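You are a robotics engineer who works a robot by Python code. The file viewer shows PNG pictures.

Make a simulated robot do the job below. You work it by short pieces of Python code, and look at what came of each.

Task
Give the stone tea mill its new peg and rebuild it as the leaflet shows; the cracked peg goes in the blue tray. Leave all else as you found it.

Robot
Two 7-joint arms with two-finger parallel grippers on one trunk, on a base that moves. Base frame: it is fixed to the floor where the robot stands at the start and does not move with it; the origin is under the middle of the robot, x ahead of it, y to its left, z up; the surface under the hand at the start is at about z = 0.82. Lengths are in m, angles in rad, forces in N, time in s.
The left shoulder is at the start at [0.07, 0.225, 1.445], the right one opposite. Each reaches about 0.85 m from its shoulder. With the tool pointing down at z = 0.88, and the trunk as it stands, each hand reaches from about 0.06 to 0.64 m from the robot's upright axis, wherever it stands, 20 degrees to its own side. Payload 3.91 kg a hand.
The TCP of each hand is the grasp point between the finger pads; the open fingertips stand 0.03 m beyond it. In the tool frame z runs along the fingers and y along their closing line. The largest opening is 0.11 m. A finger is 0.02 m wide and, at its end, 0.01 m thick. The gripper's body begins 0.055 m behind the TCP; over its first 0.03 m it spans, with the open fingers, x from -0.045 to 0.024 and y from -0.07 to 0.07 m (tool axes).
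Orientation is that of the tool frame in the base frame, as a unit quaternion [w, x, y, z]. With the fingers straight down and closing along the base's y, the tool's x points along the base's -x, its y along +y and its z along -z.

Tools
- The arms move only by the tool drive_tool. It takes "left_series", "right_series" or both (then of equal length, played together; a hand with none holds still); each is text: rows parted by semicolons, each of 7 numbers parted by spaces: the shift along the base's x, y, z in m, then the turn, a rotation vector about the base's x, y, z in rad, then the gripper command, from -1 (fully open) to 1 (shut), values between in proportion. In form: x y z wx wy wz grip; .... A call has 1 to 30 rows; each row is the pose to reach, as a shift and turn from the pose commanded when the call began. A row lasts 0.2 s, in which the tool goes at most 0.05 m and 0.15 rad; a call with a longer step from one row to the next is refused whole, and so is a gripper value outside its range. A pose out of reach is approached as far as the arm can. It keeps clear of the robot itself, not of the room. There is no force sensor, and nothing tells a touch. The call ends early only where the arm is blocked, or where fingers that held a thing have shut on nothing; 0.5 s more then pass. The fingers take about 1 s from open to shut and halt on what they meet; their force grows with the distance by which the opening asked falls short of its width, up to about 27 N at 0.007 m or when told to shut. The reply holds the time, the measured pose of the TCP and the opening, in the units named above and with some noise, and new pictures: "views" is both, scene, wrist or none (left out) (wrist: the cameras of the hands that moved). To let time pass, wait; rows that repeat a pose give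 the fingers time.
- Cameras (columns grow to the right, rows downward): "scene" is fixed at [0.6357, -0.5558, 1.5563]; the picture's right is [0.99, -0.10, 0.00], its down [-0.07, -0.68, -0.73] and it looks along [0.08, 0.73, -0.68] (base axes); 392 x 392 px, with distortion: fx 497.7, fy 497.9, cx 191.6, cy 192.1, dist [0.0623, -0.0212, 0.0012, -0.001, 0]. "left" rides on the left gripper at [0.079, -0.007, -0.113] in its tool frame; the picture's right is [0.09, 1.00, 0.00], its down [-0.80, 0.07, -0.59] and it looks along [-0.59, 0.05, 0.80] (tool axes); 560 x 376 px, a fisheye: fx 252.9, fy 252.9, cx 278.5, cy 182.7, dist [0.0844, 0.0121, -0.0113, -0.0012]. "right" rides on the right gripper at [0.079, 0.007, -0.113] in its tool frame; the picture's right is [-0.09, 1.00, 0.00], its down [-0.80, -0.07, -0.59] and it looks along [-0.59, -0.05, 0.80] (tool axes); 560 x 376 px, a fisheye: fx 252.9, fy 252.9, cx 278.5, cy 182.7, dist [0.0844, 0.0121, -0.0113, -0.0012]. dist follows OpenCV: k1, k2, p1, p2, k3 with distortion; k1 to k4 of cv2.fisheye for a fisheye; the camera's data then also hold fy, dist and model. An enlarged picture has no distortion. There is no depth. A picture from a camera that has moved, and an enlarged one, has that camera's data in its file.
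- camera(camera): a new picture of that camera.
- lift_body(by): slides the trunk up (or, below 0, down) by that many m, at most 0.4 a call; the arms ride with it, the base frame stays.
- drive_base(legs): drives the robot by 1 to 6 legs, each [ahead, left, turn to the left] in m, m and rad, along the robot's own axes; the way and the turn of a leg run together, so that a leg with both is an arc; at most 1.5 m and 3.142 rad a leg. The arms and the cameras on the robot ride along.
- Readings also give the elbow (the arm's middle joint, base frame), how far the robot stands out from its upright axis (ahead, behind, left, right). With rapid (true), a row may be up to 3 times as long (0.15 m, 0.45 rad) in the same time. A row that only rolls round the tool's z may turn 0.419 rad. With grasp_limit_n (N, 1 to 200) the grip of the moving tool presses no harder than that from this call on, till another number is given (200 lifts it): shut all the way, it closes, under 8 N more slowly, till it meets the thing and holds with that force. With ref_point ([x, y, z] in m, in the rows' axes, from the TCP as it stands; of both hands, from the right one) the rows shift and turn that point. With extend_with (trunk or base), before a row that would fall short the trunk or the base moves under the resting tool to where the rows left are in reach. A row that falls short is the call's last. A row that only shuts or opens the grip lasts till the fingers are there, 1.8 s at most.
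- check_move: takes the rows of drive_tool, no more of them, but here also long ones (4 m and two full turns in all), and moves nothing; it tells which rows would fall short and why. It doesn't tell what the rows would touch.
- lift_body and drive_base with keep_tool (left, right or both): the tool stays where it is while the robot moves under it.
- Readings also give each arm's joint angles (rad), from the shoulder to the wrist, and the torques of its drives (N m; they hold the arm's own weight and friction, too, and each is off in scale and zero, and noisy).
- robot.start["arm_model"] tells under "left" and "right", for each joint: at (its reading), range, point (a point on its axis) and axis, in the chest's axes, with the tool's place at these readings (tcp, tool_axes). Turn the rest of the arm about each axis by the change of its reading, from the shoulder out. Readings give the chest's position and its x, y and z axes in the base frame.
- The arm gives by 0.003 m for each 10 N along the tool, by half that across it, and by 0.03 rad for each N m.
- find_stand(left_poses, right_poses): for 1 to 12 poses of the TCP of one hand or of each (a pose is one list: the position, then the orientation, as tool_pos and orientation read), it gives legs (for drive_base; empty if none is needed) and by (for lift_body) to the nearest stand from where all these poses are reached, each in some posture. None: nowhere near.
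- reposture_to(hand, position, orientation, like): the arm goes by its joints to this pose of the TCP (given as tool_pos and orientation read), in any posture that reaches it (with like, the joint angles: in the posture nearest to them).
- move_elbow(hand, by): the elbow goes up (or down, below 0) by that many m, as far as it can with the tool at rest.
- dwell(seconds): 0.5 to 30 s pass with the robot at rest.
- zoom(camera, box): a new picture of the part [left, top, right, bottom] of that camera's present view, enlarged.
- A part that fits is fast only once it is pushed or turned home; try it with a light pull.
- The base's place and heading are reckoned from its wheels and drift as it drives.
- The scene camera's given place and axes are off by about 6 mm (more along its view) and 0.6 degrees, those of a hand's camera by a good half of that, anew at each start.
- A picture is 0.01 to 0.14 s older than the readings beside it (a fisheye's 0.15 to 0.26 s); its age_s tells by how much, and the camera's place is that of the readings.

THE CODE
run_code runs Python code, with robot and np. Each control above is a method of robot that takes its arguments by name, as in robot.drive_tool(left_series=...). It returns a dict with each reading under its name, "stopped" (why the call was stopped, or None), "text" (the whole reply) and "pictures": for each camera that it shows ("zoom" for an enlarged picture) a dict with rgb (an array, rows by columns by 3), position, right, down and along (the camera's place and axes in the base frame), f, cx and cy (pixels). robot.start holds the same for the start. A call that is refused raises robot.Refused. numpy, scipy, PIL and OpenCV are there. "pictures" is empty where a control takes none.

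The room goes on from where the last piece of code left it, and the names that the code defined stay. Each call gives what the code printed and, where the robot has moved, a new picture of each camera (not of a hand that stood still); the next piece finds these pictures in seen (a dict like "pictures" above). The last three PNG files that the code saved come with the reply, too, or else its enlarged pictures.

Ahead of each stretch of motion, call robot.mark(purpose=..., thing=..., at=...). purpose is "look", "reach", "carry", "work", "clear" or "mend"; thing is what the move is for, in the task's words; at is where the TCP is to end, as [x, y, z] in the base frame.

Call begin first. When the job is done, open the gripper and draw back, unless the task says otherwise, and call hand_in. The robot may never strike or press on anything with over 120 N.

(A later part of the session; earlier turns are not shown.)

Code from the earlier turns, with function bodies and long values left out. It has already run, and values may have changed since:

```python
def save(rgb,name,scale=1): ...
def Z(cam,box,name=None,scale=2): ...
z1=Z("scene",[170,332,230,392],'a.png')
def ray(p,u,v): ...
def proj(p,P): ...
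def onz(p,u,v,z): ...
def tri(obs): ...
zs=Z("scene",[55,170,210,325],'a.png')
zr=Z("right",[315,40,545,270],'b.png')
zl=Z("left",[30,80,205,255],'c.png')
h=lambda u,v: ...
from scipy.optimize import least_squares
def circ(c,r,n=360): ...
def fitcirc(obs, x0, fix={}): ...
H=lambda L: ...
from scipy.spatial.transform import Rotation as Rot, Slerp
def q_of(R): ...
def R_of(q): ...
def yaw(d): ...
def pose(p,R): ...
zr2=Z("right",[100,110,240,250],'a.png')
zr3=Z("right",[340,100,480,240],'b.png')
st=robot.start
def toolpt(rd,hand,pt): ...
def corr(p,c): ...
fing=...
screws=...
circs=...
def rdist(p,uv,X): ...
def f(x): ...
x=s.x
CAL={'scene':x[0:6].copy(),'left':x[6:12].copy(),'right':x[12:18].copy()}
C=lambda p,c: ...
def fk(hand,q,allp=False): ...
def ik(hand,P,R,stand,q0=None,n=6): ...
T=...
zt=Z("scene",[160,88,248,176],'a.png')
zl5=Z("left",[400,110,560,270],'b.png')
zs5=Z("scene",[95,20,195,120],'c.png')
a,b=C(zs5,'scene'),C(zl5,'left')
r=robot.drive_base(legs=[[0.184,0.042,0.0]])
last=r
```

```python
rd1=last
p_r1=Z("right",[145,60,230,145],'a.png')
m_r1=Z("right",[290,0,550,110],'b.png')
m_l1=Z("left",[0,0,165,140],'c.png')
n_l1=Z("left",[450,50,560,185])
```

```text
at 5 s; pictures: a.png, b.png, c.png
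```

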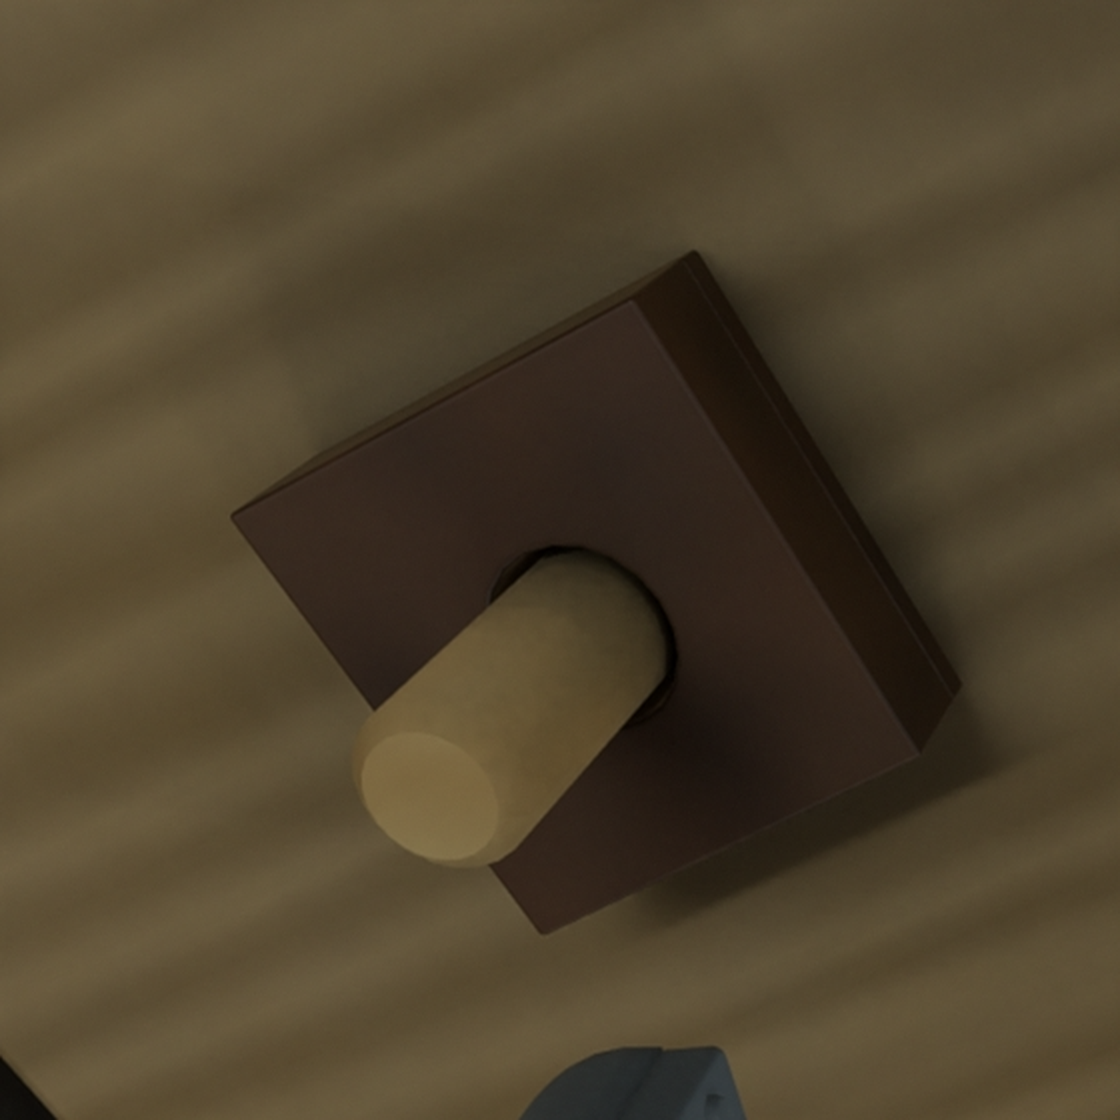

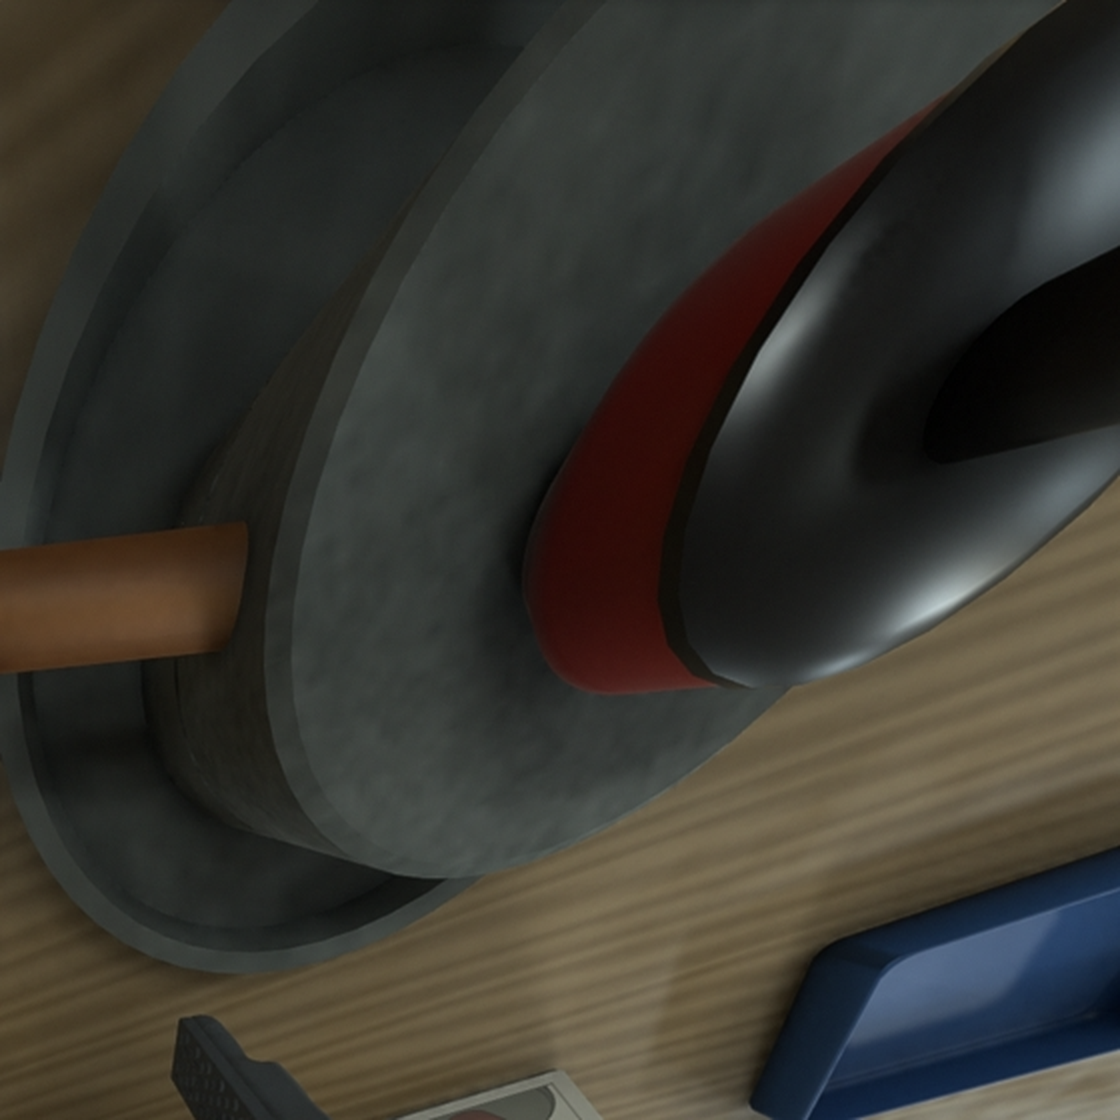

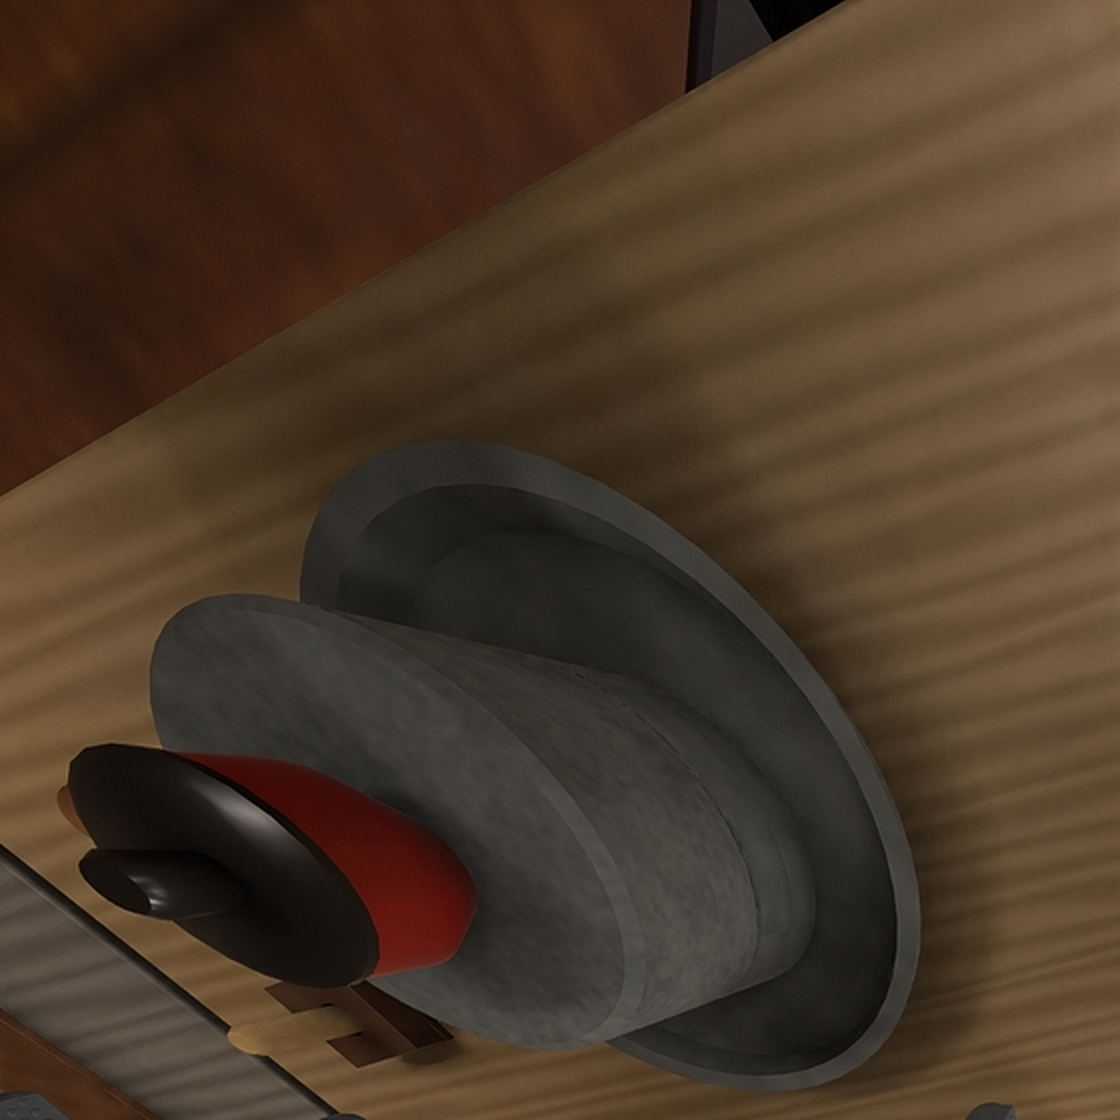

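```python
VIEW={}  # name:(pic,cam,epoch,posekey)
def addview(n,p,cam,ep,key): VIEW[n]=({a:b for a,b in p.items()},cam,ep,key)
for n,p in dict(zs=zs,z1=z1,zs5=zs5,zt=zt).items(): addview(n,p,'scene',0,None)
for n,p in dict(zr=zr,zr2=zr2,zr3=zr3).items(): addview(n,p,'right',0,'r0')
for n,p in dict(zl=zl,zl5=zl5).items(): addview(n,p,'left',0,'l0')
for n,p in dict(p_r1=p_r1,m_r1=m_r1).items(): addview(n,p,'right',1,'r1')
for n,p in dict(m_l1=m_l1,n_l1=n_l1).items(): addview(n,p,'left',1,'l1')
CO=[] # circle obs (view,circle,pts)
for c in circs:
    for v,pts in zip(('zs','zr','zl'),c[1:4]): CO.append((v,c[0],pts))
CO+=[('m_r1','rim',H([(230,0),(120,160),(45,320),(20,810),(80,905),(160,960),(250,974),(350,953),(440,905)])),
     ('m_r1','top',H([(555,10),(450,150),(370,285),(305,440),(270,580),(266,700),(295,805),(370,868)])),
     ('m_r1','lid',H([(890,150),(790,280),(715,410),(668,525),(659,600),(668,650)])),
     ('m_l1','rim',H([(301,580),(325,495),(385,450),(450,440),(540,461),(650,525),(760,625),(850,745),(910,880),(915,980),(880,1050),(800,1089),(720,1084),(640,1058)])),
     ('m_l1','top',H([(340,613),(420,660),(500,724),(570,800),(622,880),(642,960),(625,1020)])),
     ('m_l1','seam',H([(590,678),(660,730),(720,805),(754,885),(757,950)])),
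     ('m_l1','bot',H([(680,695),(750,765),(800,845),(816,910),(802,955)])),
     ('m_l1','lid',H([(190,757),(250,790),(310,838),(360,895),(380,945)]))]
PO=[('zs','knob',h(332,83)),('zr','knob',h(746,977)),('zl','knob',h(407,932)),('m_l1','knob',h(114,886)),
    ('z1','peg',h(486,571)),('p_r1','peg',h(430,796)),('z1','hc1',h(578,484)),('p_r1','hc1',h(921,754)),('z1','hc2',h(189,660)),('p_r1','hc2',h(634,299)),
    ('p_r1','hc3',h(231,516)),('m_l1','hc3',h(265,986)),('p_r1','hc4',h(543,936)),('m_l1','hc4',h(360,1067)),('zl','hc4',h(287,771)),('zr2','hc3',h(1009,767)),
    ('zs5','nut1',h(316,329)),('zl5','nut1',h(542,556)),('zs5','nut2',h(378,408)),('zl5','nut2',h(399,581)),('zs5','mat',h(237,635)),('zl5','mat',h(205,462))]
CIRC={'rim':'base','bot':'base','seam':'base','top':'run','lid':'lidc'}
PAR={'cal_scene':CAL['scene'].copy(),'cal_left':CAL['left'].copy(),'cal_right':CAL['right'].copy(),'drift':np.zeros(3),'screw':x[32:37].copy(),
     'c_base':np.array([.58,.033]),'c_run':np.array([.58,.033]),'c_lidc':np.array([.58,.033])}
for i,c in enumerate(circs): PAR['zr_'+c[0]]=x[20+2*i:22+2*i].copy()
def vcorr(v,P):
    p,cam,ep,key=v; q=corr(p,P['cal_'+cam]+(P['n_'+key] if key and 'n_'+key in P else 0))
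    if ep==0:
        d=P['drift']; Rz=Rot.from_euler('z',d[2]).as_matrix(); c0=np.array([.2,.05,0])
        q['position']=Rz@(q['position']-c0)+c0+[d[0],d[1],0]
        for k in ('right','down','along'): q[k]=Rz@q[k]
    return q
def rays(p,pts):
    pts=np.array(pts,float); d=np.outer((pts[:,0]-p['cx'])/p['f'],p['right'])+np.outer((pts[:,1]-p['cy'])/p['f'],p['down'])+p['along']
    return p['position'],d/np.linalg.norm(d,axis=1)[:,None]
EXTRA=[]
def BA(verbose=True):
    for v in VIEW.values():
        if v[3] and 'n_'+v[3] not in PAR: PAR['n_'+v[3]]=np.zeros(6)
    for n in set(o[1] for o in PO):
        if 'p_'+n not in PAR: PAR['p_'+n]=tri([(vcorr(VIEW[v],PAR),*uv) for v,m,uv in PO if m==n])[0]
    keys=list(PAR); sz=np.cumsum([0]+[len(PAR[k]) for k in keys])
    def un(x): return {k:x[sz[i]:sz[i+1]] for i,k in enumerate(keys)}
    def f(x,rep=False):
        P=un(x); res=[P['cal_scene']/np.r_[[.006]*3,[.008]*3],P['cal_left']/np.r_[[.0035]*3,[.006]*3],P['cal_right']/np.r_[[.0035]*3,[.006]*3],P['drift']/[.005,.005,.01]]
        for k in keys:
            if k.startswith('n_'): res.append(P[k]/np.r_[[.0003]*3,[.001]*3])
        sx,szz,y1,y2,dz=P['screw']; res.append([dz/.001])
        for hd in ('left','right'):
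            cc={}
            def g(z):
                if id(z) not in cc: cc[id(z)]=corr(z,P['cal_'+hd])
                return cc[id(z)]
            Rm=R_of(st[hd+'_orientation']).as_matrix(); p0=np.array(st[hd+'_tool_pos'])
            for z,uv,pt in fing[hd]: res.append(rdist(g(z),h(*uv),p0+Rm@(np.array(pt)+[0,0,dz]))/.0003)
            for (z,uv),y in zip(screws[hd],(-y1,-y2,y2,y1)): res.append(rdist(g(z),h(*uv),p0+Rm@[sx,y,szz])/.0002)
        V={n:vcorr(v,P) for n,v in VIEW.items()}
        for v,c,pts in CO:
            o,d=rays(V[v],pts); zc,r=P['zr_'+c]; X=o+d*((zc-o[2])/d[:,2])[:,None]
            e=np.linalg.norm(X[:,:2]-P['c_'+CIRC[c]],axis=1)-r; res.append(e/.0006)
            if rep and np.abs(e).max()>.0012: print(v,c,(e*1000).round(1))
        for v,n,uv in PO:
            e=rdist(V[v],uv,P['p_'+n]); res.append(e/.0004)
            if rep and np.linalg.norm(e)>.0007: print(v,n,(e*1000).round(1))
        res.append((P['p_knob'][:2]-P['c_lidc'])/.0003)
        for ex in EXTRA: res.append(ex(P,V))
        return np.concatenate(res)
    s=least_squares(f,np.concatenate([PAR[k] for k in keys]),x_scale=.001,loss='soft_l1',max_nfev=25)
    PAR.update({k:v.copy() for k,v in un(s.x).items()}); f(s.x,True); print('rms',np.std(s.fun))
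    if verbose:
        for k in keys:
            if not k.startswith('n_'): print(k,PAR[k])
BA()
def C(p,cam): return vcorr((p,cam,0 if cam=='scene' else 1,None),PAR)
CMD={hd:[np.array(last[hd+'_tool_pos']),R_of(last[hd+'_orientation']),-1.] for hd in ('left','right')}
def rowtxt(hand,poses):
    p0,Rc,_=CMD[hand]
    return "; ".join(" ".join(f"{a:.5f}" for a in np.r_[np.array(p)-p0,(R*Rc.inv()).as_rotvec(),g]) for p,R,g in poses)
for yw in (90,-90):
    print(robot.check_move(right_series=rowtxt('right',[([.58,-.2,1.0],yaw(yw),0),([.58,-.043,.98],yaw(yw),0),([.58,-.043,.93],yaw(yw),0),([.58,-.043,1.0],yaw(yw),0),([.57,-.27,.98],yaw(yw),0),([.57,-.27,.85],yaw(yw),0)]))['text'])
for yw in (0,-20,20):
  print(robot.check_move(left_series=rowtxt('left',[([.58,.1,1.09],yaw(yw),0),([.58,.1,.94],yaw(yw),0),([.48,.3,.86],yaw(yw),0),([.75,.42,.89],yaw(yw),0)]))['text'])
```

```text
zs rim [ 1.  -0.1 -0.7 -0.3  0.2  1.7  3.1  1.6 -1.3 -2.4 -5. ]
zs lid [ 0.2 -0.4 -0.1  0.5 -1.1 -1.4]
zr lid [-1.8 -0.7  0.1 -0.2 -0.5]
zs bot [ 0.6  0.4  0.3 -0.3  1.3  0.9 -0.5]
m_r1 rim [ 0.2  0.   0.2 -0.5 -0.7  0.1  0.2  0.  -1.4]
m_l1 rim [-0.   0.7  0.4  0.2 -0.9 -3.2 -5.1 -4.6 -0.6  1.5  1.5  0.7 -0.8 -0.5]
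m_l1 seam [ 0.7  1.5  0.9 -0.2 -0.3]
m_l1 bot [ 1.5 -2.  -1.3  0.5 -0. ]
rms 1.241676555515771
cal_scene [-0.003   0.0021  0.0058 -0.0003 -0.0036 -0.0053]
cal_left [ 0.0018  0.0009 -0.0005  0.0071 -0.0002  0.0051]
cal_right [-0.002   0.0023  0.0053 -0.0049 -0.0087  0.0019]
drift [ 0.0019 -0.0012 -0.0012]
screw [ 0.0222 -0.0612  0.0465  0.0255 -0.0001]
c_base [0.5834 0.0313]
c_run [0.5827 0.0309]
c_lidc [0.5828 0.0316]
zr_rim [0.8636 0.1226]
zr_top [0.9582 0.0645]
zr_seam [0.8945 0.0661]
zr_lid [1.0059 0.0297]
zr_bot [0.8494 0.0657]
p_mat [0.5717 0.6074 0.8174]
p_hc4 [ 0.7238 -0.2331  0.8381]
p_peg [ 0.6909 -0.2169  0.8828]
p_hc3 [ 0.6761 -0.2491  0.8386]
p_nut1 [0.6028 0.7901 0.8331]
p_hc1 [ 0.7065 -0.1854  0.8393]
p_knob [0.5825 0.0313 1.0275]
p_nut2 [0.6243 0.7292 0.8329]
p_hc2 [ 0.6597 -0.2018  0.8387]
right hand would fall short: row 1, 2, 3, 4, 5, 6 (row 1: the arm would meet the robot's body; short by 0.134 m and 1.466 rad; another posture of the arm reaches the last pose; with extend_with the robot looks for a place from which the rows are in reach)
every row is in reach
every row is in reach
every row is in reach
left hand would fall short: row 1, 2 (row 1: joint 5, 7 at its end (1 is at the shoulder); short by 0.082 m and 0.14 rad; another posture of the arm reaches the last pose; with extend_with the robot looks for a place from which the rows are in reach)
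at 5 s; pictures: scene
```

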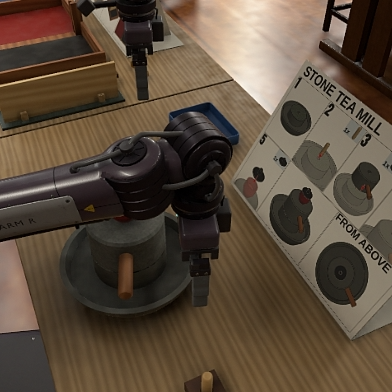

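```python
from scipy.interpolate import PchipInterpolator
def G(gap): return 1-2*gap/0.11
def plan(hand,wps,step=.04,rstep=.13,n=None,ease=True):
    # smooth path through waypoints (pos,R,grip)
    W=[tuple(CMD[hand])]+[(np.array(p,float),R,g) for p,R,g in wps]
    d=[max(np.linalg.norm(W[i+1][0]-W[i][0])/step,(W[i+1][1]*W[i][1].inv()).magnitude()/rstep,1e-3) for i in range(len(W)-1)]
    s=np.r_[0,np.cumsum(d)]
    Y=np.array([np.r_[w[0],(w[1]*W[0][1].inv()).as_rotvec(),w[2]] for w in W]); F=PchipInterpolator(s,Y)
    N=n or max(1,int(np.ceil(s[-1])))
    while True:
        u=np.arange(N+1)/N
        if ease and N>2: u=u-0.25*np.sin(2*np.pi*u)/(2*np.pi)
        y=F(u*s[-1])
        if np.linalg.norm(np.diff(y[:,:3],axis=0),axis=1).max()<.049 and np.linalg.norm(np.diff(y[:,3:6],axis=0),axis=1).max()<.148: break
        N+=1
    return [(a[:3],Rot.from_rotvec(a[3:6])*W[0][1],float(np.clip(a[6],-1,1))) for a in y[1:]]
def brief(r):
    for hd in ('left','right'):
        R=R_of(r[hd+'_orientation'])
        print(hd,r[hd+'_tool_pos'],'gap',r[hd+'_finger_gap'],'err mm',((np.array(r[hd+'_tool_pos'])-CMD[hd][0])*1000).round(1),'rot',(R*CMD[hd][1].inv()).as_rotvec().round(3),'q',r[hd+'_joint angles'],'tq',r[hd+'_joint torques'])
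    known=('t:','left_','right_','trunk travel','robot x','stands out','chest ')
    print('t',r['t'],'stopped',r['stopped'],[l for l in r['text'].split('\n') if not l.startswith(known)],r['robot x, y, heading'],r['chest position'])
def play(left=None,right=None,check=False,quiet=False,**kw):
    global last
    a={}
    if left: a['left_series']=rowtxt('left',left)
    if right: a['right_series']=rowtxt('right',right)
    if check: print(robot.check_move(**a)['text']); return
    r=robot.drive_tool(**a,**kw); last=r
    for hd,ps in (('left',left),('right',right)):
        if ps: CMD[hd]=[np.array(ps[-1][0],float),ps[-1][1],ps[-1][2]]
    if not quiet or r['stopped']: brief(r)
    return r
def both(lw,rw,**k):
    n=max(len(plan('left',lw,**k)),len(plan('right',rw,**k)))
    while True:
        a,b=plan('left',lw,n=n,**k),plan('right',rw,n=n,**k)
        if len(a)==len(b): return a,b
        n+=1
for wps in ([([.66,-.17,.98],yaw(15),-.7),([.59,-.2,.98],yaw(90),0)],[([.68,-.16,.97],yaw(25),-.7),([.59,-.2,.98],yaw(90),0)],[([.68,-.16,.97],yaw(40),-.7),([.59,-.2,.98],yaw(90),0)]):
    p=plan('right',wps); print(len(p))
    play(right=p+[([.58,-.043,.985],yaw(90),0),([.58,-.043,.93],yaw(90),0),([.58,-.043,.99],yaw(90),0),([.57,-.27,.97],yaw(90),0),([.57,-.27,.85],yaw(90),0)],check=True)
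```

```text
14
right hand would fall short: row 3, 4, 5, 6, 7, 8, 9, 10, 11, 12, 13, 14, 15, 16, 17, 18, 19 (row 3: the arm would meet the robot's body; short by 0.016 m and 0.087 rad; another posture of the arm reaches the last pose; with extend_with the robot looks for a place from which the rows are in reach)
14
every row is in reach
14
right hand would fall short: row 4, 5, 6, 7, 8, 9, 10, 11, 12, 13, 14, 15, 16, 17, 18, 19 (row 4: the arm would meet the robot's body; short by 0.009 m and 0.087 rad; another posture of the arm reaches the last pose; with extend_with the robot looks for a place from which the rows are in reach)
at 5 s; pictures: scene
```

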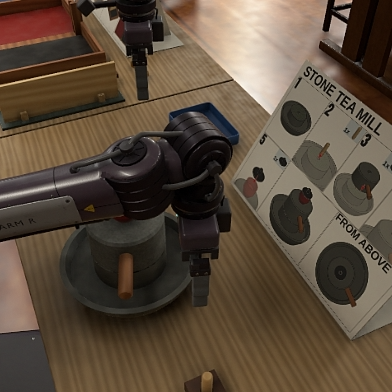

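```python
a,b=both([([.575,.05,1.085],yaw(-20),G(.05))],[([.68,-.16,.97],yaw(25),-.7),([.59,-.2,.98],yaw(90),0)])
print(len(a)); rr=robot.check_move(left_series=rowtxt('left',a),right_series=rowtxt('right',b)); print(rr['text'])
if 'every row' in rr['text']:
    robot.mark(purpose="reach",thing="lid of the tea mill",at=[.5825,.0313,1.043])
    play(a,b)
```

```text
14
every row is in reach
left [0.6193, 0.3043, 1.0789] gap 0.1031 err mm [ 44.3 254.3  -6.1] rot [-0.003  0.007  0.347] q [1.391, 1.026, -1.691, 1.906, -1.339, -0.173, 2.431] tq [12.72, 1.35, 6.84, -0.24, -0.14, 0.01, -0.06]
right [0.6794, -0.1053, 1.0062] gap 0.1031 err mm [89.4 94.7 26.2] rot [-0.006  0.    -1.531] q [0.124, -0.086, -0.038, 1.625, -0.429, -1.77, 0.431] tq [8.08, -0.6, -1.45, 6.44, -0.04, 0.1, -0.18]
t 5.7 stopped stopped in row 2 (right hand): the arm was blocked (arm near the robot's body); the commanded pose is now the measured one ["left joints allow a turn about the tool's z of: [5.585, -0.524]", "right joints allow a turn about the tool's z of: [3.84, 0.0]", "stopped in row 2 (right hand): the arm was blocked (arm near the robot's body); the commanded pose is now the measured one"] [0.2012, 0.0483, -0.001] [0.2064, 0.0486, 1.4448]
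at 6 s; pictures: scene, right, left
```

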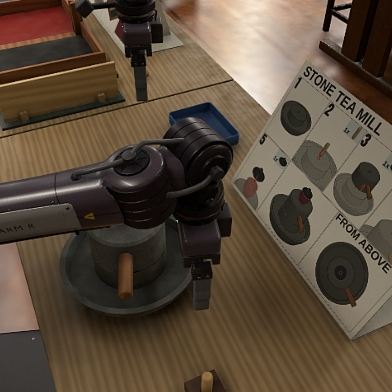

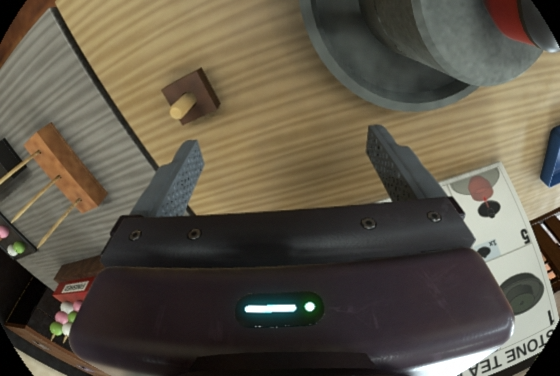

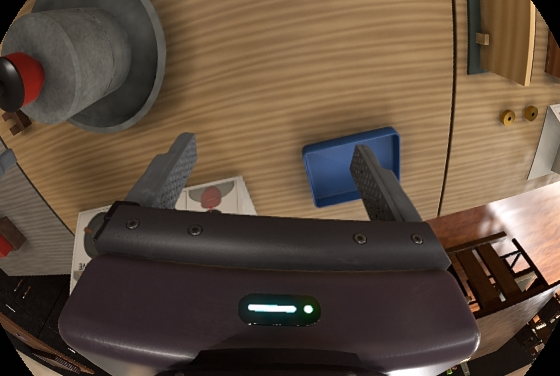

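```python
def resync(r,hands=('left','right')):
    for hd in hands: CMD[hd]=[np.array(r[hd+'_tool_pos']),R_of(r[hd+'_orientation']),CMD[hd][2]]
resync(last); CMD['left'][2]=CMD['right'][2]=G(.103)
def stand_of(r): return (r['robot x, y, heading'][0],r['robot x, y, heading'][1],r['robot x, y, heading'][2],r['chest position'][2])
S=stand_of(last); off=np.array([S[0]+.005,S[1],S[3]])
def nullpath(hand,P,R,q,q3s):
    q=np.array(q,float)
    for q3 in q3s:
        def g(q):
            p,O=fk(hand,q); return np.r_[(p+off-P)*100,Rot.from_matrix(O@R.as_matrix().T).as_rotvec()*20,(q[2]-q3)*10]
        s=least_squares(g,q); q=s.x; print(q.round(2),(fk(hand,q,True)[2][3]+off).round(3),round(s.cost,4))
    return q
qr=last['right_joint angles']
nullpath('right',CMD['right'][0],CMD['right'][1],qr,np.arange(0,1.7,.2)); print()
for P in ([.59,-.2,.98],[.58,-.043,.93],[.58,-.043,1.0],[.57,-.27,.85]):
    nullpath('right',np.array(P),yaw(90),np.r_[qr[:6],-1.1],np.arange(0,1.7,.2)); print()
```

```text
[ 0.14 -0.11 -0.    1.59 -0.57 -1.78  0.54] [ 0.334 -0.146  1.153] 0.0
[ 0.23 -0.21  0.2   1.49 -1.15 -1.85  0.94] [ 0.358 -0.119  1.164] 0.0
[ 0.33 -0.32  0.4   1.38 -1.53 -1.99  1.19] [ 0.383 -0.09   1.18 ] 0.0
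[ 0.42 -0.43  0.6   1.31 -1.74 -2.16  1.27] [ 0.4   -0.065  1.198] 0.0
[ 0.51 -0.51  0.8   1.26 -1.87 -2.32  1.28] [ 0.414 -0.044  1.217] 0.0
[ 0.6  -0.57  1.    1.22 -1.97 -2.47  1.26] [ 0.428 -0.029  1.237] 0.0
[ 0.7  -0.62  1.2   1.18 -2.05 -2.61  1.23] [ 0.442 -0.019  1.255] 0.0
[ 0.8  -0.64  1.4   1.15 -2.12 -2.75  1.19] [ 0.455 -0.014  1.274] 0.0
[ 0.91 -0.65  1.6   1.12 -2.2  -2.88  1.14] [ 0.469 -0.012  1.291] 0.0

[-0.2   0.03  0.    1.89  0.22 -1.69 -1.78] [ 0.232 -0.186  1.147] 0.0
[-0.18 -0.09  0.2   1.88 -0.43 -1.7  -1.36] [ 0.239 -0.155  1.147] 0.0
[-0.07 -0.2   0.4   1.81 -1.04 -1.76 -0.96] [ 0.269 -0.125  1.149] 0.0
[ 0.07 -0.32  0.6   1.73 -1.48 -1.88 -0.7 ] [ 0.307 -0.094  1.159] 0.0
[ 0.2  -0.43  0.8   1.67 -1.73 -2.02 -0.62] [ 0.34  -0.066  1.175] 0.0
[ 0.33 -0.52  1.    1.63 -1.89 -2.16 -0.61] [ 0.368 -0.044  1.194] 0.0
[ 0.46 -0.58  1.2   1.6  -2.   -2.28 -0.63] [ 0.394 -0.03   1.214] 0.0
[ 0.59 -0.61  1.4   1.57 -2.1  -2.4  -0.67] [ 0.418 -0.022  1.235] 0.0
[ 0.73 -0.63  1.6   1.55 -2.19 -2.51 -0.72] [ 0.441 -0.019  1.255] 0.0

[ 0.18 -0.19 -0.    1.25 -2.18 -1.8   0.65] [ 0.345 -0.122  1.159] 0.0
[ 0.14 -0.32  0.2   1.28 -2.1  -1.97  0.4 ] [ 0.331 -0.088  1.165] 0.0
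[ 0.16 -0.45  0.4   1.27 -2.13 -2.14  0.27] [ 0.333 -0.056  1.178] 0.0
[ 0.2  -0.56  0.6   1.25 -2.18 -2.29  0.17] [ 0.341 -0.029  1.193] 0.0
[ 0.27 -0.64  0.8   1.23 -2.24 -2.43  0.08] [ 0.352 -0.01   1.21 ] 0.0
[ 0.36 -0.71  1.    1.21 -2.29 -2.56 -0.  ] [0.366 0.004 1.225] 0.0
[ 0.46 -0.75  1.2   1.19 -2.35 -2.67 -0.08] [0.381 0.013 1.24 ] 0.0
[ 0.56 -0.77  1.4   1.16 -2.4  -2.77 -0.16] [0.396 0.018 1.254] 0.0
[ 0.67 -0.78  1.6   1.14 -2.46 -2.87 -0.24] [0.411 0.019 1.267] 0.0

[-0.09 -0.27  0.    1.78 -1.18 -1.87 -0.43] [ 0.265 -0.097  1.156] 0.0
[-0.03 -0.46  0.2   1.7  -1.55 -2.01 -0.26] [ 0.284 -0.05   1.174] 0.0
[ 0.05 -0.61  0.4   1.65 -1.77 -2.17 -0.2 ] [ 0.302 -0.011  1.197] 0.0
[ 0.14 -0.74  0.6   1.61 -1.92 -2.31 -0.21] [0.319 0.016 1.221] 0.0
[ 0.24 -0.83  0.8   1.58 -2.03 -2.43 -0.23] [0.336 0.034 1.243] 0.0
[ 0.36 -0.9   1.    1.56 -2.12 -2.53 -0.26] [0.353 0.046 1.262] 0.0
[ 0.49 -0.94  1.2   1.54 -2.2  -2.62 -0.3 ] [0.368 0.053 1.28 ] 0.0
[ 0.62 -0.96  1.4   1.52 -2.27 -2.7  -0.34] [0.384 0.057 1.296] 0.0
[ 0.76 -0.97  1.6   1.5  -2.33 -2.77 -0.39] [0.399 0.058 1.311] 0.0

[-0.1   0.4   0.    1.39 -0.98 -1.08 -0.61] [ 0.263 -0.296  1.168] 0.0
[-0.16  0.2   0.2   1.44 -0.74 -1.24 -1.03] [ 0.245 -0.241  1.152] 0.0
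[-0.03 -0.24  0.4   1.44  0.72 -1.25 -2.68] [ 0.282 -0.114  1.151] 0.0
[ 0.12 -0.36  0.6   1.39  0.95 -1.11 -3.07] [ 0.323 -0.082  1.165] 0.0
[ 0.25 -0.44  0.8   1.38  1.02 -0.98 -3.28] [ 0.354 -0.062  1.181] 0.0
[ 0.38 -0.5   1.    1.37  1.04 -0.87 -3.45] [ 0.382 -0.049  1.198] 0.0
[ 0.51 -0.54  1.2   1.38  1.02 -0.76 -3.58] [ 0.409 -0.041  1.216] 0.0
[ 0.64 -0.55  1.4   1.38  0.99 -0.66 -3.7 ] [ 0.434 -0.038  1.235] 0.0
[ 0.77 -0.55  1.6   1.39  0.95 -0.56 -3.81] [ 0.457 -0.039  1.255] 0.0
at 6 s; pictures: none, as the robot has not moved
```

```python
def nullpath(hand,P,R,q,n=14,ds=.25,sign=-1):
    q=np.array(q,float); Rm=R.as_matrix()
    def g(q):
        p,O=fk(hand,q); return np.r_[(p+off-P)*5,Rot.from_matrix(O@Rm.T).as_rotvec()]
    def J(q): return np.stack([(g(q+1e-5*e)-g(q))/1e-5 for e in np.eye(7)],1)
    prev=None
    for i in range(n):
        for _ in range(30):
            dq=np.linalg.pinv(J(q))@g(q); q-=dq*min(1,.2/max(np.linalg.norm(dq),1e-9))
        print(q.round(2),(fk(hand,q,True)[2][3]+off).round(3))
        v=np.linalg.svd(J(q))[2][-1]
        v*=np.sign(v[2]*sign) if prev is None else np.sign(v@prev)
        prev=v; q+=ds*v
nullpath('right',CMD['right'][0],CMD['right'][1],qr,ds=.35); print()
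for P in ([.59,-.2,.98],[.58,-.043,.93]):
    nullpath('right',np.array(P),yaw(90),np.r_[qr[:6],-1.1],ds=.35); print()
```

```text
[ 0.13 -0.08 -0.05  1.61 -0.43 -1.77  0.44] [ 0.331 -0.152  1.152]
[ 0.12 -0.04 -0.13  1.62 -0.15 -1.76  0.24] [ 0.328 -0.163  1.15 ]
[ 0.13 -0.   -0.22  1.62  0.13 -1.76  0.05] [ 0.33  -0.173  1.15 ]
[ 0.15  0.04 -0.3   1.61  0.4  -1.77 -0.14] [ 0.336 -0.183  1.152]
[ 0.19  0.07 -0.39  1.58  0.67 -1.78 -0.33] [ 0.346 -0.191  1.154]
[ 0.24  0.1  -0.48  1.54  0.94 -1.81 -0.52] [ 0.361 -0.199  1.159]
[ 0.31  0.13 -0.58  1.48  1.2  -1.86 -0.7 ] [ 0.378 -0.207  1.166]
[ 0.39  0.18 -0.7   1.41  1.45 -1.95 -0.86] [ 0.398 -0.218  1.176]
[ 0.48  0.23 -0.85  1.34  1.65 -2.08 -0.96] [ 0.421 -0.233  1.19 ]
[ 0.6   0.3  -1.05  1.28  1.81 -2.25 -1.  ] [ 0.444 -0.249  1.209]
[ 0.72  0.35 -1.27  1.23  1.94 -2.43 -0.99] [ 0.466 -0.262  1.232]
[ 0.85  0.37 -1.5   1.18  2.05 -2.62 -0.95] [ 0.487 -0.268  1.257]
[ 0.97  0.37 -1.74  1.14  2.15 -2.8  -0.89] [ 0.507 -0.267  1.282]
[ 1.09  0.33 -1.98  1.09  2.26 -2.98 -0.82] [ 0.525 -0.259  1.306]

[-0.17 -0.11  0.23  1.87 -0.52 -1.7  -1.3 ] [ 0.242 -0.151  1.147]
[-0.19 -0.06  0.14  1.89 -0.24 -1.69 -1.48] [ 0.234 -0.164  1.147]
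[-0.2  -0.01  0.05  1.89  0.04 -1.69 -1.66] [ 0.231 -0.178  1.147]
[-0.2   0.05 -0.03  1.88  0.32 -1.7  -1.85] [ 0.233 -0.191  1.147]
[-0.17  0.1  -0.12  1.86  0.6  -1.71 -2.03] [ 0.241 -0.206  1.147]
[-0.13  0.16 -0.2   1.83  0.87 -1.73 -2.21] [ 0.253 -0.221  1.148]
[-0.08  0.22 -0.3   1.79  1.14 -1.78 -2.38] [ 0.269 -0.237  1.15 ]
[-0.01  0.3  -0.41  1.74  1.4  -1.85 -2.53] [ 0.288 -0.258  1.156]
[ 0.08  0.4  -0.56  1.69  1.63 -1.95 -2.63] [ 0.311 -0.285  1.167]
[ 0.19  0.51 -0.75  1.65  1.81 -2.09 -2.67] [ 0.337 -0.312  1.184]
[ 0.32  0.61 -0.97  1.61  1.96 -2.23 -2.65] [ 0.363 -0.336  1.206]
[ 0.47  0.68 -1.2   1.58  2.08 -2.37 -2.61] [ 0.39  -0.351  1.23 ]
[ 0.64  0.71 -1.45  1.55  2.19 -2.5  -2.56] [ 0.416 -0.359  1.254]
[ 0.8   0.72 -1.7   1.52  2.29 -2.62 -2.49] [ 0.442 -0.36   1.277]

[-0.12  0.05 -0.33  1.68 -0.38 -1.56 -0.86] [ 0.254 -0.186  1.145]
[-0.13  0.06 -0.39  1.7  -0.11 -1.56 -1.07] [ 0.251 -0.187  1.145]
[-0.13  0.06 -0.44  1.69  0.16 -1.56 -1.29] [ 0.251 -0.187  1.145]
[-0.11  0.05 -0.5   1.68  0.43 -1.56 -1.5 ] [ 0.255 -0.185  1.145]
[-0.09  0.04 -0.54  1.65  0.69 -1.56 -1.72] [ 0.263 -0.18   1.144]
[-0.05  0.02 -0.58  1.61  0.95 -1.55 -1.94] [ 0.272 -0.172  1.144]
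[-0.02 -0.02 -0.59  1.56  1.2  -1.54 -2.18] [ 0.283 -0.16   1.145]
[ 0.01 -0.08 -0.57  1.5   1.42 -1.51 -2.42] [ 0.292 -0.143  1.147]
[ 0.02 -0.18 -0.48  1.47  1.55 -1.42 -2.63] [ 0.294 -0.116  1.152]
[-0.01 -0.32 -0.32  1.46  1.56 -1.26 -2.79] [ 0.289 -0.077  1.163]
[-0.02 -0.49 -0.14  1.48  1.51 -1.08 -2.92] [ 0.287 -0.034  1.182]
[-0.   -0.66  0.06  1.5   1.43 -0.9  -3.04] [0.291 0.006 1.208]
[ 0.06 -0.82  0.28  1.53  1.34 -0.74 -3.14] [0.303 0.037 1.238]
[ 0.16 -0.95  0.52  1.55  1.25 -0.6  -3.24] [0.318 0.06  1.268]
at 6 s; pictures: none, as the robot has not moved
```

```python
def ikq(hand,P,R,q0):
    q=np.array(q0,float); Rm=R.as_matrix()
    def g(q):
        p,O=fk(hand,q); return np.r_[(p+off-P)*5,Rot.from_matrix(O@Rm.T).as_rotvec()]
    for _ in range(60):
        J=np.stack([(g(q+1e-5*e)-g(q))/1e-5 for e in np.eye(7)],1); dq=np.linalg.pinv(J)@g(q); q-=dq*min(1,.2/max(np.linalg.norm(dq),1e-9))
    return q
Pw=np.array([.58,-.17,1.02])
for q0 in ([1.2,.7,-1.5,1.8,-1.25,-.4,.9],[1.4,.7,-1.8,1.8,-1.25,-.1,.9]):
    qg=ikq('right',Pw,yaw(90),q0); print(qg.round(2))
    for u in np.linspace(0,1,9):
        p,O,pts=fk('right',np.array(qr)*(1-u)+qg*u,True); print((p+off).round(3),O[:,2].round(2),'cam',(p+off+O@[.079,0,-.113]).round(3),(pts[3]+off).round(2))
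for P,R in (([.58,-.043,.93],yaw(90)),([.58,-.043,1.0],yaw(90)),([.57,-.27,.85],yaw(90)),([.691,-.217,.89],yaw(45)),([.583,.031,.95],yaw(45))):
    print(P,ikq('right',np.array(P),R,qg).round(2))
```

```text
[ 1.1   0.95 -1.57  1.91 -1.3  -0.38  0.91]
[ 0.679 -0.107  1.009] [ 0. -0. -1.] cam [ 0.599 -0.11   1.122] [ 0.33 -0.15  1.15]
[ 0.744 -0.077  1.068] [ 0.31 -0.04 -0.95] cam [ 0.636 -0.094  1.152] [ 0.36 -0.19  1.16]
[ 0.775 -0.036  1.114] [ 0.53  0.01 -0.85] cam [ 0.658 -0.077  1.174] [ 0.4  -0.22  1.17]
[0.777 0.002 1.137] [ 0.63  0.11 -0.77] cam [ 0.667 -0.067  1.184] [ 0.42 -0.26  1.2 ]
[0.759 0.021 1.131] [ 0.62  0.21 -0.75] cam [ 0.666 -0.069  1.18 ] [ 0.44 -0.29  1.23]
[0.727 0.012 1.104] [ 0.54  0.25 -0.81] cam [ 0.657 -0.089  1.167] [ 0.46 -0.32  1.26]
[ 0.687 -0.027  1.068] [ 0.4   0.22 -0.89] cam [ 0.641 -0.128  1.15 ] [ 0.46 -0.35  1.29]
[ 0.638 -0.092  1.037] [ 0.22  0.12 -0.97] cam [ 0.616 -0.184  1.137] [ 0.46 -0.38  1.33]
[ 0.58 -0.17  1.02] [ 0.  0. -1.] cam [ 0.58  -0.249  1.133] [ 0.44 -0.41  1.36]
[ 1.34  0.92 -1.87  1.93 -1.16 -0.29  0.97]
[ 0.679 -0.107  1.009] [ 0. -0. -1.] cam [ 0.599 -0.11   1.122] [ 0.33 -0.15  1.15]
[ 0.752 -0.061  1.082] [ 0.35 -0.02 -0.94] cam [ 0.642 -0.081  1.162] [ 0.37 -0.18  1.16]
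[ 0.783 -0.005  1.14 ] [ 0.58  0.05 -0.81] cam [ 0.664 -0.052  1.191] [ 0.41 -0.22  1.18]
[0.779 0.043 1.165] [ 0.67  0.18 -0.72] cam [ 0.671 -0.033  1.202] [ 0.44 -0.25  1.21]
[0.755 0.066 1.154] [ 0.65  0.28 -0.71] cam [ 0.667 -0.033  1.195] [ 0.47 -0.29  1.24]
[0.721 0.051 1.118] [ 0.55  0.31 -0.77] cam [ 0.658 -0.057  1.176] [ 0.48 -0.32  1.28]
[ 0.683 -0.001  1.074] [ 0.41  0.25 -0.88] cam [ 0.642 -0.106  1.154] [ 0.49 -0.35  1.32]
[ 0.638 -0.081  1.038] [ 0.22  0.13 -0.97] cam [ 0.618 -0.174  1.138] [ 0.48 -0.38  1.36]
[ 0.58 -0.17  1.02] [ 0.  0. -1.] cam [ 0.58  -0.249  1.133] [ 0.46 -0.41  1.4 ]
[0.58, -0.043, 0.93] [ 1.15  0.45 -1.9   1.59 -1.06 -0.38  1.1 ]
[0.58, -0.043, 1.0] [ 1.27  0.51 -1.84  1.77 -1.21 -0.33  1.24]
[0.57, -0.27, 0.85] [ 1.04  0.89 -2.03  1.45 -0.67 -0.23  0.53]
[0.691, -0.217, 0.89] [ 1.09  0.62 -1.81  1.12 -0.94 -0.13  1.29]
[0.583, 0.031, 0.95] [ 1.1   0.26 -1.76  1.48 -1.21 -0.42  1.97]
at 6 s; pictures: none, as the robot has not moved
```

```python
Pw=np.array([.58,-.19,1.02]); qg=ikq('right',Pw,yaw(90),[1.2,.7,-1.55,1.8,-1.25,-.4,.9])
robot.mark(purpose="reach",thing="handle of the upper stone",at=[float(a) for a in Pw])
r=robot.reposture_to(hand='right',position=[float(a) for a in Pw],orientation=q_of(yaw(90)),like=[float(a) for a in qg]); last=r
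CMD['right'][0]=Pw; CMD['right'][1]=yaw(90); brief(r)
if not r['stopped'] and np.linalg.norm(np.array(r['right_tool_pos'])-Pw)<.01:
    robot.mark(purpose="reach",thing="lid of the tea mill",at=[.5825,.0313,1.043])
    play(left=plan('left',[([.578,.045,1.08],yaw(-20),G(.05))]))
```

```text
left [0.6195, 0.3032, 1.0789] gap 0.1031 err mm [ 0.2 -1.1  0. ] rot [ 0.002 -0.    -0.   ] q [1.391, 1.026, -1.691, 1.908, -1.339, -0.175, 2.431] tq [13.09, 1.15, 6.99, -0.02, -0.17, 0.0, 0.06]
right [0.5781, -0.1897, 1.0214] gap 0.1031 err mm [-1.9  0.3  1.4] rot [-0.001 -0.001  0.006] q [1.089, 1.016, -1.548, 1.939, -1.285, -0.375, 0.862] tq [9.66, 3.08, 7.29, 1.44, -0.11, -0.02, -0.26]
t 9.4 stopped None [] [0.2012, 0.0484, -0.001] [0.2061, 0.046, 1.4447]
left [0.5763, 0.0399, 1.0803] gap 0.0497 err mm [-1.7 -5.1  0.3] rot [-0.    -0.     0.001] q [1.532, 0.206, -1.869, 1.787, -1.281, -0.105, 2.793] tq [15.01, -0.22, 6.77, -0.39, -0.07, 0.11, 0.14]
right [0.5806, -0.1906, 1.0217] gap 0.1031 err mm [ 0.6 -0.6  1.7] rot [-0.    -0.     0.006] q [1.086, 1.012, -1.55, 1.937, -1.283, -0.379, 0.864] tq [9.92, 3.22, 7.59, 1.83, -0.17, 0.14, -0.15]
t 11.4 stopped None ["left joints allow a turn about the tool's z of: [6.109, -0.175]"] [0.2012, 0.0483, -0.001] [0.2059, 0.0444, 1.4466]
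at 11 s; pictures: scene, right, left
```

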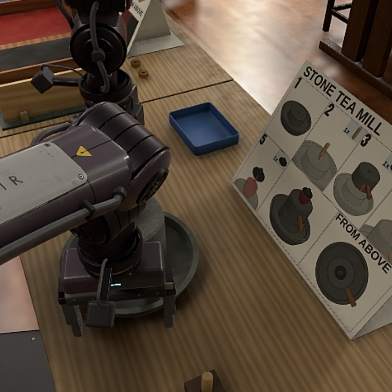

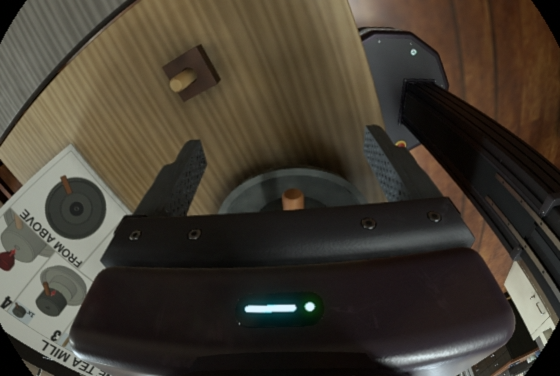

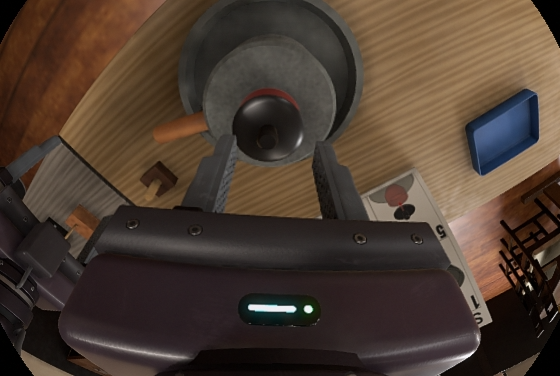

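```python
rd2=last
lf=Z("right",[0,205,70,320]); save(np.rot90(lf['rgb'],2).copy(),'a.png',2)
m_l2=Z("left",[150,0,370,200],'b.png')
p_r2=Z("right",[150,30,235,115],'c.png')
```

```text
at 11 s; pictures: a.png, b.png, c.png
```

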